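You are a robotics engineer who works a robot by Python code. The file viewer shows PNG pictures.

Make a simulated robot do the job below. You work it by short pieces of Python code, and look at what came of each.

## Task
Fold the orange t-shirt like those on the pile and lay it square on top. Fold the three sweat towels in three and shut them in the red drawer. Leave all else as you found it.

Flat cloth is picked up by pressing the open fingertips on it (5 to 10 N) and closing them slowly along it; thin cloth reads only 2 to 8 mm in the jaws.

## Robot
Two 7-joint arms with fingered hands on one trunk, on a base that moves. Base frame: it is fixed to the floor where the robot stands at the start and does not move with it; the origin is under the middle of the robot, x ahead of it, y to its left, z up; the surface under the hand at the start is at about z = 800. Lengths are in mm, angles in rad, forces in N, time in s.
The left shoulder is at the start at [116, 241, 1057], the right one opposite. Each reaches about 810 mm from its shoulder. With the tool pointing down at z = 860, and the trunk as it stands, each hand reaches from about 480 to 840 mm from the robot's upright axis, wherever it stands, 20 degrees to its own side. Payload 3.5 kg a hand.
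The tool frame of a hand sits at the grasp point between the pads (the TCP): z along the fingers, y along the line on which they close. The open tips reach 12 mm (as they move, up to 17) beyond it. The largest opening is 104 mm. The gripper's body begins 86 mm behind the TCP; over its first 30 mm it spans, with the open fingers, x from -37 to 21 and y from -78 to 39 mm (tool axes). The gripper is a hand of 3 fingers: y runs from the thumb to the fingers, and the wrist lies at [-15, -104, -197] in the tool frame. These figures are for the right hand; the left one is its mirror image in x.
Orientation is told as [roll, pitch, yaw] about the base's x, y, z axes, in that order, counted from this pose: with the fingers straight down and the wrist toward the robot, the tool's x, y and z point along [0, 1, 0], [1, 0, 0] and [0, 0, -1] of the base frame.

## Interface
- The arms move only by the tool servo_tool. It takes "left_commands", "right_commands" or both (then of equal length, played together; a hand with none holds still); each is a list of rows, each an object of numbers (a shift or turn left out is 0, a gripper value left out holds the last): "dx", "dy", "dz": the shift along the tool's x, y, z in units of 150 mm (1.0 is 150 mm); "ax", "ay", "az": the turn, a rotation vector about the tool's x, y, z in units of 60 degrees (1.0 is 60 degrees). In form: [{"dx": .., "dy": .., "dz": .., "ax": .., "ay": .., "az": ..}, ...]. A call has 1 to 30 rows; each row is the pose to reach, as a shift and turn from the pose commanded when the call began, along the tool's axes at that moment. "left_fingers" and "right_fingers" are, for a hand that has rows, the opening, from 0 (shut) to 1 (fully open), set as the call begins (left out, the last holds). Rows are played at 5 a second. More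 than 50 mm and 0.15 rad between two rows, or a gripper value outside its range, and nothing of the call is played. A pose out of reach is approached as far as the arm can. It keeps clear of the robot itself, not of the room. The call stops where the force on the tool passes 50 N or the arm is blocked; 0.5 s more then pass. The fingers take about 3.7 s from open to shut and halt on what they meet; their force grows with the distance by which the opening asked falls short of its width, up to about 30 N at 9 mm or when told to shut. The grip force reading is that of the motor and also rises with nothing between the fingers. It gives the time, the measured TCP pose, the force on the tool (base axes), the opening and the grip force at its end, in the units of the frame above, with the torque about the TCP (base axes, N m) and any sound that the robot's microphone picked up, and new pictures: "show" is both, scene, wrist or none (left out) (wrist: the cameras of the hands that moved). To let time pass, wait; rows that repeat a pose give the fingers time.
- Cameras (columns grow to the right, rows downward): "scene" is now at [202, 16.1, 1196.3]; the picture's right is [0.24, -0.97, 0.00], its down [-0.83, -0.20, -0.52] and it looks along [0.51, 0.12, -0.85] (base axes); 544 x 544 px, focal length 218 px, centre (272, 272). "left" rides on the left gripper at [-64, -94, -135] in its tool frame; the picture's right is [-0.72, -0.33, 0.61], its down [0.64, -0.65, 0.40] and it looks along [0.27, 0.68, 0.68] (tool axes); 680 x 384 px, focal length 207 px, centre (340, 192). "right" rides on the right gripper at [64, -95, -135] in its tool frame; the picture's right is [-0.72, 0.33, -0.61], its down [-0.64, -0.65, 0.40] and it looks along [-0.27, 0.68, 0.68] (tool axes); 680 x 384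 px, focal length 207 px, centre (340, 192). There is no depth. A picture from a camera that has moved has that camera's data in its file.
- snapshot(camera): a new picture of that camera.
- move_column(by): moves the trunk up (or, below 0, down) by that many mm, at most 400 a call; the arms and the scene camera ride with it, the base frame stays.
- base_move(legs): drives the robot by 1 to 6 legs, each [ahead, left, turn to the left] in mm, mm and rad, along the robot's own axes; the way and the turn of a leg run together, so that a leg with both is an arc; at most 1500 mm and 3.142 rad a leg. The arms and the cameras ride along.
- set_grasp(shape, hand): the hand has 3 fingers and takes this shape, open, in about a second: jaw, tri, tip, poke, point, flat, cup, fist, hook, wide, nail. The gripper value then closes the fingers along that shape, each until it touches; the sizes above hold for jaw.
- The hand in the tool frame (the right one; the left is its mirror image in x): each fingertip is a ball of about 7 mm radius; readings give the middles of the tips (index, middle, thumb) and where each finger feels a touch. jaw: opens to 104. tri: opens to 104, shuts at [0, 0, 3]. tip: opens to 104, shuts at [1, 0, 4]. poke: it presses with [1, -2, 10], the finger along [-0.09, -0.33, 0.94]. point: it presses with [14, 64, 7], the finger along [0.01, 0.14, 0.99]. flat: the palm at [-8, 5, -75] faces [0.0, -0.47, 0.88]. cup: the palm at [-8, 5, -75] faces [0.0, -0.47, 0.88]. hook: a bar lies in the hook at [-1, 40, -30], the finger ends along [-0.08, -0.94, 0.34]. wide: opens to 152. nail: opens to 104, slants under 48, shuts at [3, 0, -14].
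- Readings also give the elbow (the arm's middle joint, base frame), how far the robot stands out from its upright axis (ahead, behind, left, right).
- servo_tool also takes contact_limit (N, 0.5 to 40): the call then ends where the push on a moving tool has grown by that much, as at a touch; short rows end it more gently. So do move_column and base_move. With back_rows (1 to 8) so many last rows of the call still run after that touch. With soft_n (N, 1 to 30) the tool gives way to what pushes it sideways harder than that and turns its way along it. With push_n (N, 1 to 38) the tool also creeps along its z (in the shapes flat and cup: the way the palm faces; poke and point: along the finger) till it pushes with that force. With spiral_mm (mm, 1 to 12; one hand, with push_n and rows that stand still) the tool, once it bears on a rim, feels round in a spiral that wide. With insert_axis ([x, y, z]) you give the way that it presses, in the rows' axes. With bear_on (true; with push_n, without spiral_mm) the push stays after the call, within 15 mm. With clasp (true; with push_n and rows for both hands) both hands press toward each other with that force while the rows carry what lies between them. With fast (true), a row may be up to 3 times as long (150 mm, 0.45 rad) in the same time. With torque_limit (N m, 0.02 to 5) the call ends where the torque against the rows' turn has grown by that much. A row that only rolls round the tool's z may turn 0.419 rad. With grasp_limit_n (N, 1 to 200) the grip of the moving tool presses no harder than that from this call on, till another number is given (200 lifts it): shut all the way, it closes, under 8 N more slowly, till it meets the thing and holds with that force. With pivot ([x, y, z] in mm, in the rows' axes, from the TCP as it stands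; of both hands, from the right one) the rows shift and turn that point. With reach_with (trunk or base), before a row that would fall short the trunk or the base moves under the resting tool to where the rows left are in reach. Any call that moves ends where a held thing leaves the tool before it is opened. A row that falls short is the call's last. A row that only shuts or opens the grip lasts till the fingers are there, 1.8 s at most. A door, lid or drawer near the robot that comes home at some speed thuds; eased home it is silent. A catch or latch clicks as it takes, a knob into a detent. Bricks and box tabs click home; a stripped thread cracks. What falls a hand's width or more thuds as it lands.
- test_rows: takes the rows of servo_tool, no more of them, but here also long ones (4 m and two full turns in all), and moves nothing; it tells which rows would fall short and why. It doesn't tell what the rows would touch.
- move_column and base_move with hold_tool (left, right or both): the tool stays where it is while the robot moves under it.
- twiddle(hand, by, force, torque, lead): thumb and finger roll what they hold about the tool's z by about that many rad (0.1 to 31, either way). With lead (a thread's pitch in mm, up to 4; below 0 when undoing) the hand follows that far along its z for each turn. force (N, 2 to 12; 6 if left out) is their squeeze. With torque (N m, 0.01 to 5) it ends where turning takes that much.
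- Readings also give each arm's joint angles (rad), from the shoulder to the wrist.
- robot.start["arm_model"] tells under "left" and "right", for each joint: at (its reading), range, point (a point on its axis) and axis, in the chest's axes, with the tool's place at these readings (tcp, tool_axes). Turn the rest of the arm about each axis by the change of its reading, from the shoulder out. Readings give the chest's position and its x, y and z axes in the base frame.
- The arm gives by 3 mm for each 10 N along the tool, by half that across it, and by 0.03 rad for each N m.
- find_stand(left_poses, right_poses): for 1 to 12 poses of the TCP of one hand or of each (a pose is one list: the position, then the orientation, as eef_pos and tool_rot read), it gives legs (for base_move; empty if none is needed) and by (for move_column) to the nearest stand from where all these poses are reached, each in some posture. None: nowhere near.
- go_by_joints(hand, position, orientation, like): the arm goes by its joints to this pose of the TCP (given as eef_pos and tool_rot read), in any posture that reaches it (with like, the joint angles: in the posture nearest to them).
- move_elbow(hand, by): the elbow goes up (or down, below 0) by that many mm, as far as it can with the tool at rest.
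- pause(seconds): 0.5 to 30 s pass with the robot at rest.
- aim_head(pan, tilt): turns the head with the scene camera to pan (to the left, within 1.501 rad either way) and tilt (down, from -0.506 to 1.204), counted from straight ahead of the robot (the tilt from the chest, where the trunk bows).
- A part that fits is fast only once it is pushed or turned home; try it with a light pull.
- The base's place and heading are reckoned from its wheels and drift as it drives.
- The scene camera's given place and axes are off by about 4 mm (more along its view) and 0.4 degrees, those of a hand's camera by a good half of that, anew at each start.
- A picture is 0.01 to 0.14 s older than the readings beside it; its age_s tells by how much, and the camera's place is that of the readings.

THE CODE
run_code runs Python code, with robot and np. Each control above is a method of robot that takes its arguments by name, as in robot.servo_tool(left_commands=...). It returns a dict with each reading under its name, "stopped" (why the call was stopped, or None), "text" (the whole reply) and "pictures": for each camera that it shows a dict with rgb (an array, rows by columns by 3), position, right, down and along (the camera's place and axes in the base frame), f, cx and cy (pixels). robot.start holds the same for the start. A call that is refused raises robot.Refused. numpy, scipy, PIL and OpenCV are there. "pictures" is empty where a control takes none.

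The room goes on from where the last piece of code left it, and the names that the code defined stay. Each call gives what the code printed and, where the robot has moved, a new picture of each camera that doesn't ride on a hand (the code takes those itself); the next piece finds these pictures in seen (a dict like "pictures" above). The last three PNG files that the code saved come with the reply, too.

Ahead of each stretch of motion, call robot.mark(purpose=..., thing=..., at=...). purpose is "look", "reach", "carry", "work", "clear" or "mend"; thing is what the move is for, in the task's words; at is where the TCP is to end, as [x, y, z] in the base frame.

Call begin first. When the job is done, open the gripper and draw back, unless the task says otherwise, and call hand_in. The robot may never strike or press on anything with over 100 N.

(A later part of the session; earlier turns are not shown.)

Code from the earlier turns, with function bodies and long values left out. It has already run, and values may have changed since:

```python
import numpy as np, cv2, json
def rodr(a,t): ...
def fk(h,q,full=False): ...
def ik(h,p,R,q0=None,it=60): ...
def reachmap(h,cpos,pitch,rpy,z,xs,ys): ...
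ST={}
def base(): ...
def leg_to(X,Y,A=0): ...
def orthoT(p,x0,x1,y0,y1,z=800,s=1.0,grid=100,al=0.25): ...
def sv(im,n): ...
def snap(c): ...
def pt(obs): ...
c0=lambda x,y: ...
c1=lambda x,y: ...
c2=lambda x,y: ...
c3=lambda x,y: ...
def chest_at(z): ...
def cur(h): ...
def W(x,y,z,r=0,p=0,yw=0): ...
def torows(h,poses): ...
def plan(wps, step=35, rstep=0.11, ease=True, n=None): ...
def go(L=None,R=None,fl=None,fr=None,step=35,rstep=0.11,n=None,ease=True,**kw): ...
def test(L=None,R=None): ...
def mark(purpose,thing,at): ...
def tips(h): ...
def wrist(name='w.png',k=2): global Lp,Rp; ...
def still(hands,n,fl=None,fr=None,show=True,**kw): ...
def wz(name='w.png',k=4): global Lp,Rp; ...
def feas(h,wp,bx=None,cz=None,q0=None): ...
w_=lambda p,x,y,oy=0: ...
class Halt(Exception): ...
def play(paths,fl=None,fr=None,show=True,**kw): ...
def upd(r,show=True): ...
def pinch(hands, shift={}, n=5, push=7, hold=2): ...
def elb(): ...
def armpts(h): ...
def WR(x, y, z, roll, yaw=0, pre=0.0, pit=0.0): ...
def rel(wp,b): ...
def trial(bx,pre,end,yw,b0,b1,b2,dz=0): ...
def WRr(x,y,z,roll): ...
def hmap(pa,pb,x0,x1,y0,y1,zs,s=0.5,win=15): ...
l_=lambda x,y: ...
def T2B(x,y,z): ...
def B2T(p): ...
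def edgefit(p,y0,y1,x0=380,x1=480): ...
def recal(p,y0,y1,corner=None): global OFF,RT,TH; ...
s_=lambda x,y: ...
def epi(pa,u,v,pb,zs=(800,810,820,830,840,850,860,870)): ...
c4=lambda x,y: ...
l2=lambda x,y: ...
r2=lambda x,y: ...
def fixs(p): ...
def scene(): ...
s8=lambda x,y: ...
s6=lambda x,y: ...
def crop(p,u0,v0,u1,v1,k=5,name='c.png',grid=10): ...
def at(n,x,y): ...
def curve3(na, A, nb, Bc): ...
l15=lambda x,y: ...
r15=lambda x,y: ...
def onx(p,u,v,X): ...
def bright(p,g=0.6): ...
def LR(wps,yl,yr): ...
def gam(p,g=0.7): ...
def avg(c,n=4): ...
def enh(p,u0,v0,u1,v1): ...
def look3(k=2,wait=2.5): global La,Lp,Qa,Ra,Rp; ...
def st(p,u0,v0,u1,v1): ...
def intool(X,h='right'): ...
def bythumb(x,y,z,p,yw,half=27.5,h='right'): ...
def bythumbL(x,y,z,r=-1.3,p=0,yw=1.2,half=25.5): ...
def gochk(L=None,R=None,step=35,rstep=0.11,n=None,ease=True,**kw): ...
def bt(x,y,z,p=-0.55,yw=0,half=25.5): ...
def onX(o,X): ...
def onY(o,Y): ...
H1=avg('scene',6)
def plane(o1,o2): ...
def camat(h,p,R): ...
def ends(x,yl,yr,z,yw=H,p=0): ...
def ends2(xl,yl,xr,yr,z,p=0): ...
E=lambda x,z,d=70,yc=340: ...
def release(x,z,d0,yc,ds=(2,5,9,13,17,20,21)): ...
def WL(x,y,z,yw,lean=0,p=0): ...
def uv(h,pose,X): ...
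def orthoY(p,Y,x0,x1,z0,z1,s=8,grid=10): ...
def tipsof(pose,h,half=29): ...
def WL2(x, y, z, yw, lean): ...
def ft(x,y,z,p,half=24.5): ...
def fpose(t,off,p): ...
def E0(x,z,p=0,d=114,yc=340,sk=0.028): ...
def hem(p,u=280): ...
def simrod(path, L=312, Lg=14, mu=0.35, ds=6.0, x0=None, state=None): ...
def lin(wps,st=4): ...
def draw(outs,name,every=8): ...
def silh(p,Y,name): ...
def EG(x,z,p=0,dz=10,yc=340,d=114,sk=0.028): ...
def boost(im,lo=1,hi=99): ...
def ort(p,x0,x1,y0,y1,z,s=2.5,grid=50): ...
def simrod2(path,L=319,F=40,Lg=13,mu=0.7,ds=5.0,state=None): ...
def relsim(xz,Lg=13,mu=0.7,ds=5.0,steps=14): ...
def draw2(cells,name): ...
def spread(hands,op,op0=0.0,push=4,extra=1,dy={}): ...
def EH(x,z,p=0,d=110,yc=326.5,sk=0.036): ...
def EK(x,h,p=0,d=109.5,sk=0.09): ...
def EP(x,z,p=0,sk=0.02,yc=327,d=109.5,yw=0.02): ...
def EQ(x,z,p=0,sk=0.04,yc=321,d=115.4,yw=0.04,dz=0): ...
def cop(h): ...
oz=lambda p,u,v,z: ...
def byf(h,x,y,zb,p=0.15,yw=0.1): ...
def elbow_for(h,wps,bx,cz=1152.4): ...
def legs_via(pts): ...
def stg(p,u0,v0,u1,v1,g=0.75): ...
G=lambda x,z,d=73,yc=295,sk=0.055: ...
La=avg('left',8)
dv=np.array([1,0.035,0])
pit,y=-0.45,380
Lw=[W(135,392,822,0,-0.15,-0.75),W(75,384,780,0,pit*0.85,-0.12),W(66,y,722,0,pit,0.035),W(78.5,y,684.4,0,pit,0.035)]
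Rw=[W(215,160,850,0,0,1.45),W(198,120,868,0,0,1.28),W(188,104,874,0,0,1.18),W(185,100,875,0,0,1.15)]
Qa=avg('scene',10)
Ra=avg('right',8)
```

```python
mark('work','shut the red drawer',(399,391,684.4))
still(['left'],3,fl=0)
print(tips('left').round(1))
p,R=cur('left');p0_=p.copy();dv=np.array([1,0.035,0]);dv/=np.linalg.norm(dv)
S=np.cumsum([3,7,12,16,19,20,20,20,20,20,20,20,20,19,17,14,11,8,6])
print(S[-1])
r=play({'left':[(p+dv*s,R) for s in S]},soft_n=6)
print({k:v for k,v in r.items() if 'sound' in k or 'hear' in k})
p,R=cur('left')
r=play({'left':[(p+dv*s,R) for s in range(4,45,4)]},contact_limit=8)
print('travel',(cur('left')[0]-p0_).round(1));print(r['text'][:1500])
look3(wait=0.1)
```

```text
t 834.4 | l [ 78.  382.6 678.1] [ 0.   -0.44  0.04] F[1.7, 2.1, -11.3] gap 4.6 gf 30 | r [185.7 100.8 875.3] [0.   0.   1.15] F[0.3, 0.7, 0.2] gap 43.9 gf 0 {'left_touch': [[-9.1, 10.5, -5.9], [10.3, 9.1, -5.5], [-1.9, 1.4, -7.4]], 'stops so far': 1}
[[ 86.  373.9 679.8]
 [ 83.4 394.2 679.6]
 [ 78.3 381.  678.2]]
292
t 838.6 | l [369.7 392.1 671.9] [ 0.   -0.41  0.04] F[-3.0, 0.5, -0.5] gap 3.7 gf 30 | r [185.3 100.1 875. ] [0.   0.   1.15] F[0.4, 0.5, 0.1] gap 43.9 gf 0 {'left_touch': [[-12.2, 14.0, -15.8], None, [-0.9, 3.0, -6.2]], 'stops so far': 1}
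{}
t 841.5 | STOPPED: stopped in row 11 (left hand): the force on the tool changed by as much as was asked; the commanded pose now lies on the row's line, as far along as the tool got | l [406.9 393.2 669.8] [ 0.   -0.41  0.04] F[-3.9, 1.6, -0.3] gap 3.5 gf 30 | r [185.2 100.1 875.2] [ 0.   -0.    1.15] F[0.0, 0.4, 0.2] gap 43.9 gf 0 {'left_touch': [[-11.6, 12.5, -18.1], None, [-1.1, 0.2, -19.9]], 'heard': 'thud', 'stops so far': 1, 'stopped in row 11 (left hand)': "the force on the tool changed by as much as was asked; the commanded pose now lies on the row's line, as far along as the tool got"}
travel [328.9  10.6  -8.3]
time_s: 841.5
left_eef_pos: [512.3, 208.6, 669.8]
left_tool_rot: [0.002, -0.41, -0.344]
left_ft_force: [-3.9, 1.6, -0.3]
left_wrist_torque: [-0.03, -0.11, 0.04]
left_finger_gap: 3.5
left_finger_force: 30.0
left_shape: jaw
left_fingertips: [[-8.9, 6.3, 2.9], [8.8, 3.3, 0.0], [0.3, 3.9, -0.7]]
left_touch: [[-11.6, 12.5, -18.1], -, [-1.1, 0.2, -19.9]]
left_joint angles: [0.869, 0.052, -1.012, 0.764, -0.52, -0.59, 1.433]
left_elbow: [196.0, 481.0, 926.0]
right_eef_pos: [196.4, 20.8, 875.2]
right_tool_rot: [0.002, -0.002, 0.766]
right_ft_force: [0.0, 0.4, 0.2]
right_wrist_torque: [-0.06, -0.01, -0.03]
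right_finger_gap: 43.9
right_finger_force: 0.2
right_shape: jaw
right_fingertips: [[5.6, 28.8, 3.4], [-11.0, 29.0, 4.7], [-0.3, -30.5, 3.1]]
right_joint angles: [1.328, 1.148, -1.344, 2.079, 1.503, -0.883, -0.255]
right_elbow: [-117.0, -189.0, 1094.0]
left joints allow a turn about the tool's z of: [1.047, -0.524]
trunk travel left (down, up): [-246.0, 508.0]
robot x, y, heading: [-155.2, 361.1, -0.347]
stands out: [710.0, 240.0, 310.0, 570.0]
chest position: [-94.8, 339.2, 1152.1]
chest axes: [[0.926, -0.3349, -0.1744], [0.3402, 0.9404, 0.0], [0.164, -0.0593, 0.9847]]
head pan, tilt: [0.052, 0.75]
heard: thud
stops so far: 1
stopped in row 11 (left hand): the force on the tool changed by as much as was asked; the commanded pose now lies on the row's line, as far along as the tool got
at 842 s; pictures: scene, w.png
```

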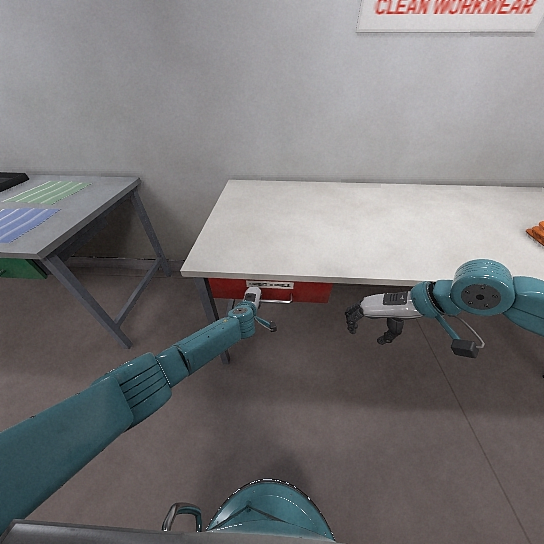

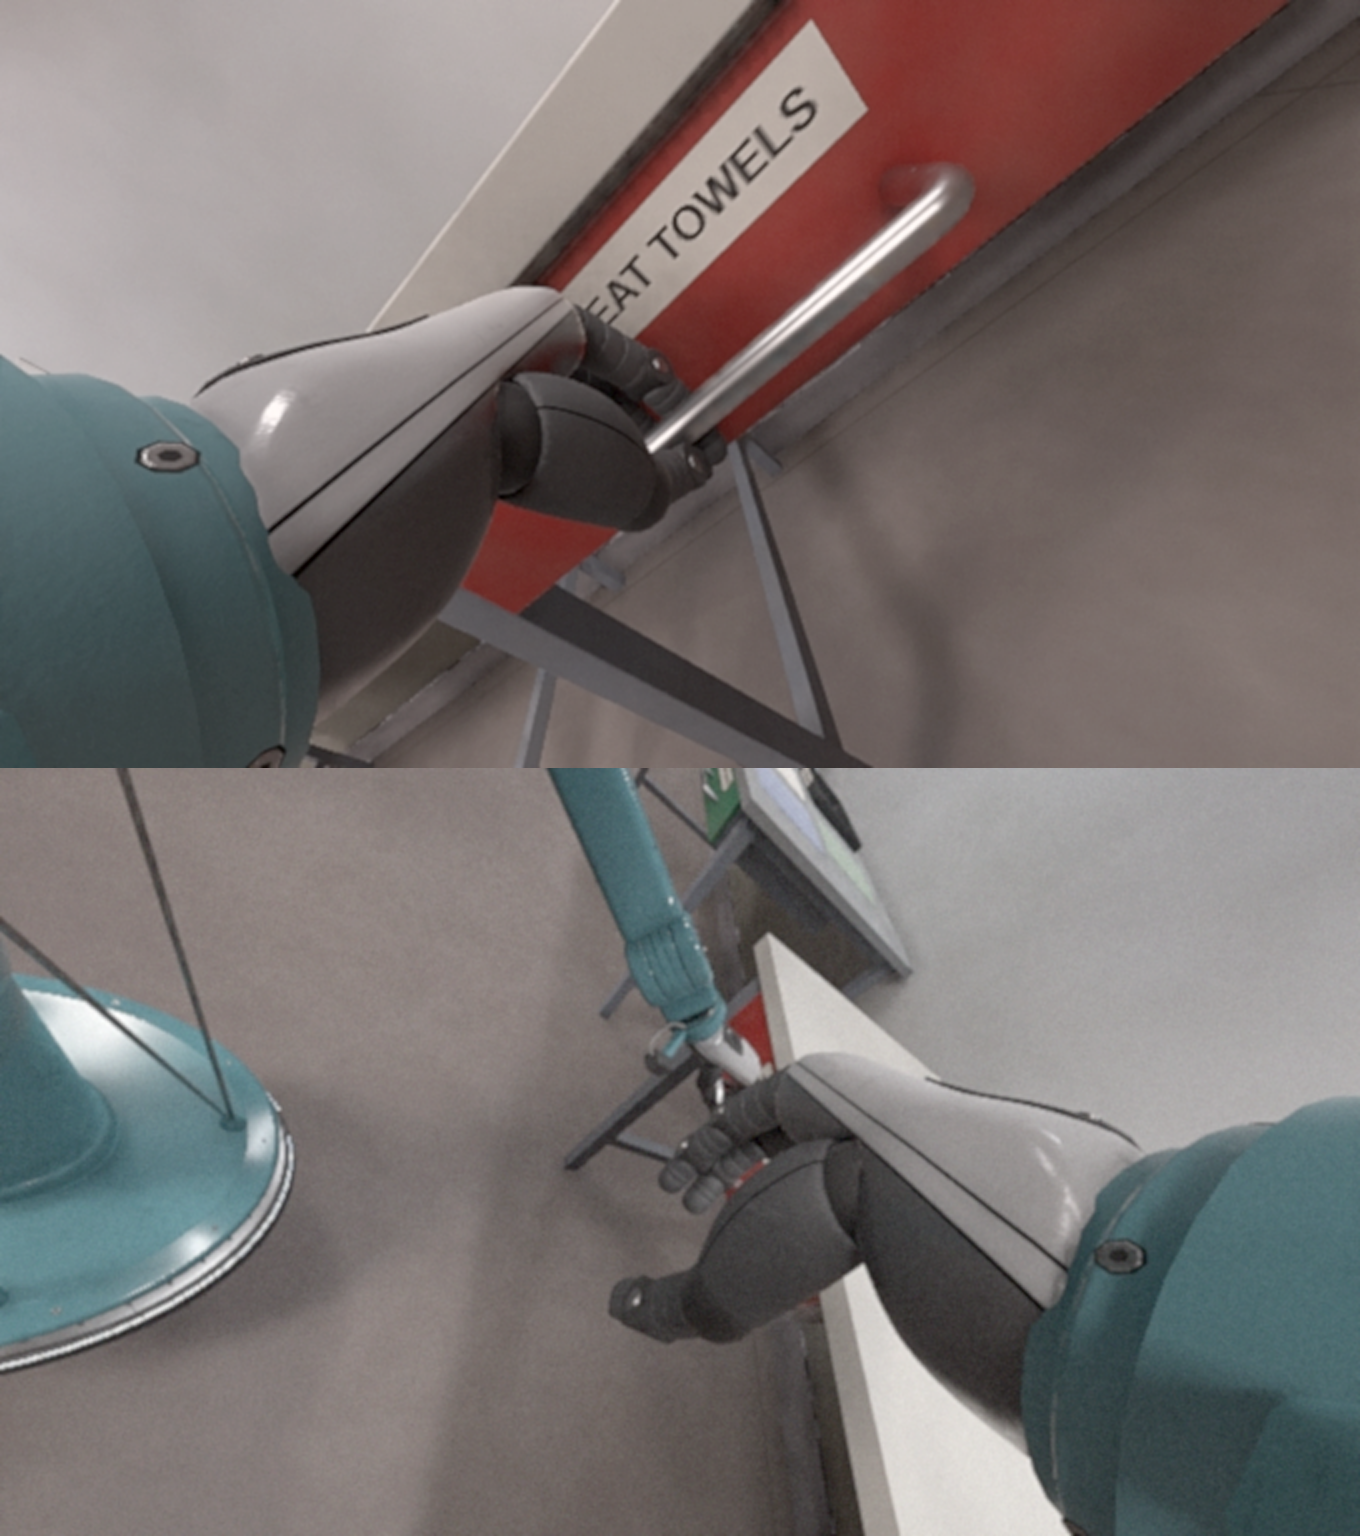

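```python
mark('clear','red drawer handle',(215,470,850))
still(['left'],4,fl=0.25)
print(tips('left').round(1),ST.get('left_touch'))
p,R=cur('left');u=-R[:,2]
Lw=[(p+u*22,R),(p+u*50,R),W(335,405,765,0,-0.36,0.0),W(260,445,825,0,-0.25,-0.1),W(215,470,850,0,-0.2,-0.15)]
P=plan({'left':Lw},step=30)
test(P['left'])
n0=4
play({'left':P['left']},fl=0.27)
look3(wait=0.5)
```

```text
t 843.9 | l [405.4 393.2 668.9] [ 0.   -0.41  0.04] F[-4.4, 1.5, -2.0] gap 25.5 gf 0 | r [184.9 100.2 875.2] [ 0.   -0.    1.15] F[0.1, 0.6, 0.0] gap 43.9 gf 0 {'left_touch': [None, [10.9, 53.8, -29.2], None], 'stops so far': 1}
[[424.6 387.7 673.9]
 [423.9 404.8 672.1]
 [386.9 391.9 657.5]] [None, [10.9, 53.8, -29.2], None]
every row is in reach
left fingertips at the last pose, as now bent (base frame): [[381.0, 336.0, 854.0], [389.0, 351.0, 854.0], [349.0, 362.0, 847.0]]
t 846.7 | l [217.1 469.9 854.6] [-0.   -0.2  -0.15] F[0.3, -0.4, -0.1] gap 28.1 gf 0 | r [185.  100.2 875.2] [ 0.   -0.    1.15] F[0.0, 0.3, -0.1] gap 43.9 gf 0 {'stops so far': 1}
at 847 s; pictures: scene, w.png
```

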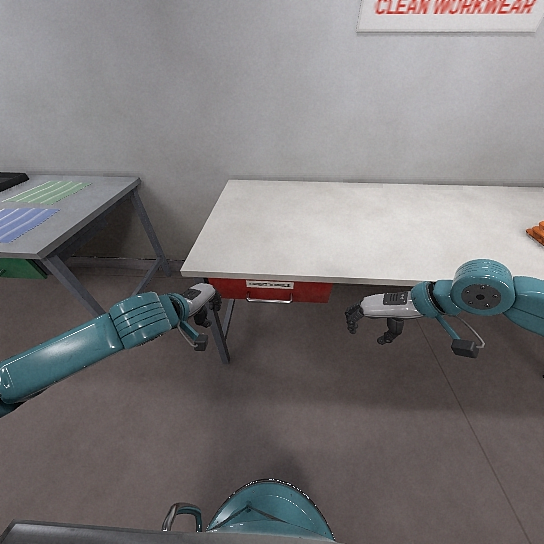

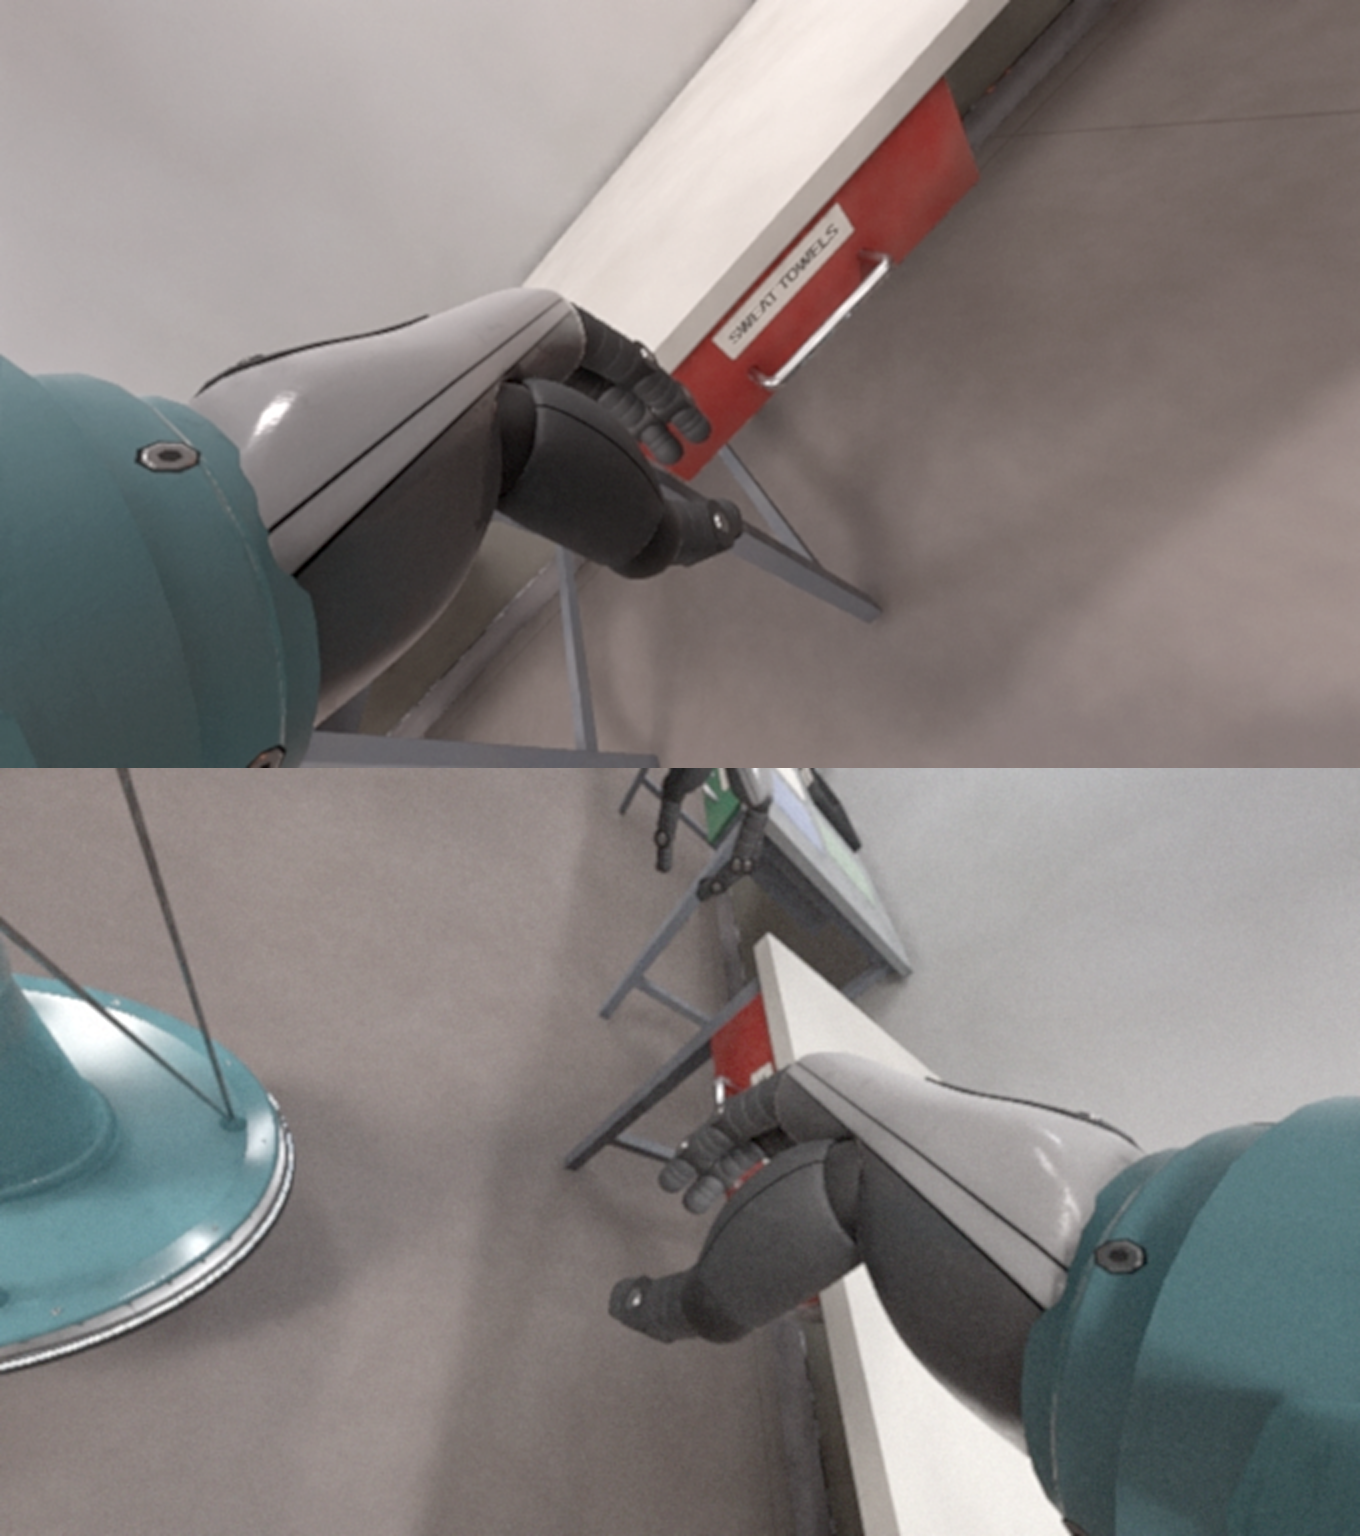

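```python
La=avg('left',8);Qa=avg('scene',8)
sv(np.vstack([ort(La,370,470,220,470,688,s=4,grid=10),ort(Qa,370,470,220,470,688,s=4,grid=10),ort(H1,370,470,220,470,688,s=4,grid=10)]),'o.png')
sv(np.vstack([ort(La,400,470,220,470,800,s=4,grid=10),ort(Qa,400,470,220,470,800,s=4,grid=10),ort(H1,400,470,220,470,800,s=4,grid=10)]),'p.png')
print(B2T(H1['position']),B2T(Qa['position']))
```

```text
[  -5.03697021   88.82629978 1416.5       ] [ -98.02287187  289.04176395 1309.6       ]
at 847 s; pictures: o.png, p.png
```

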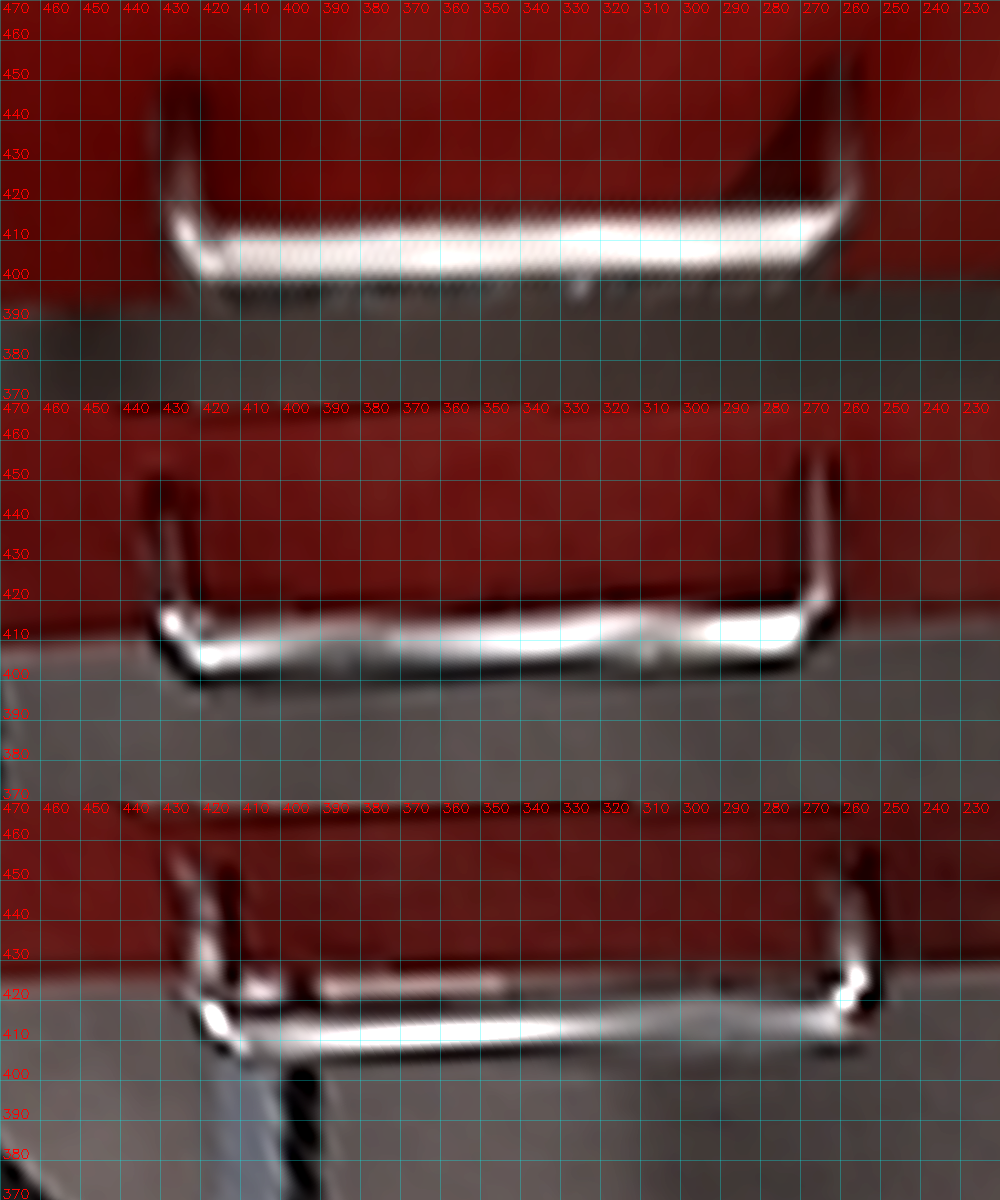

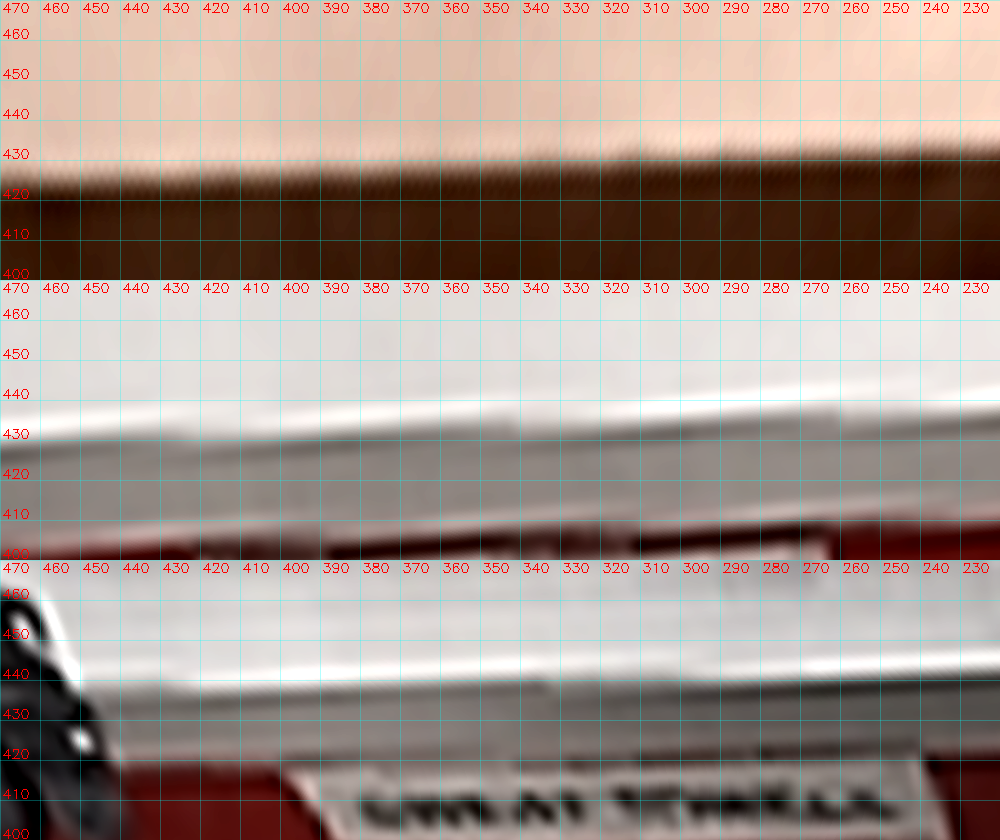

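Request:
hand_in()

```text
Handed in.
```

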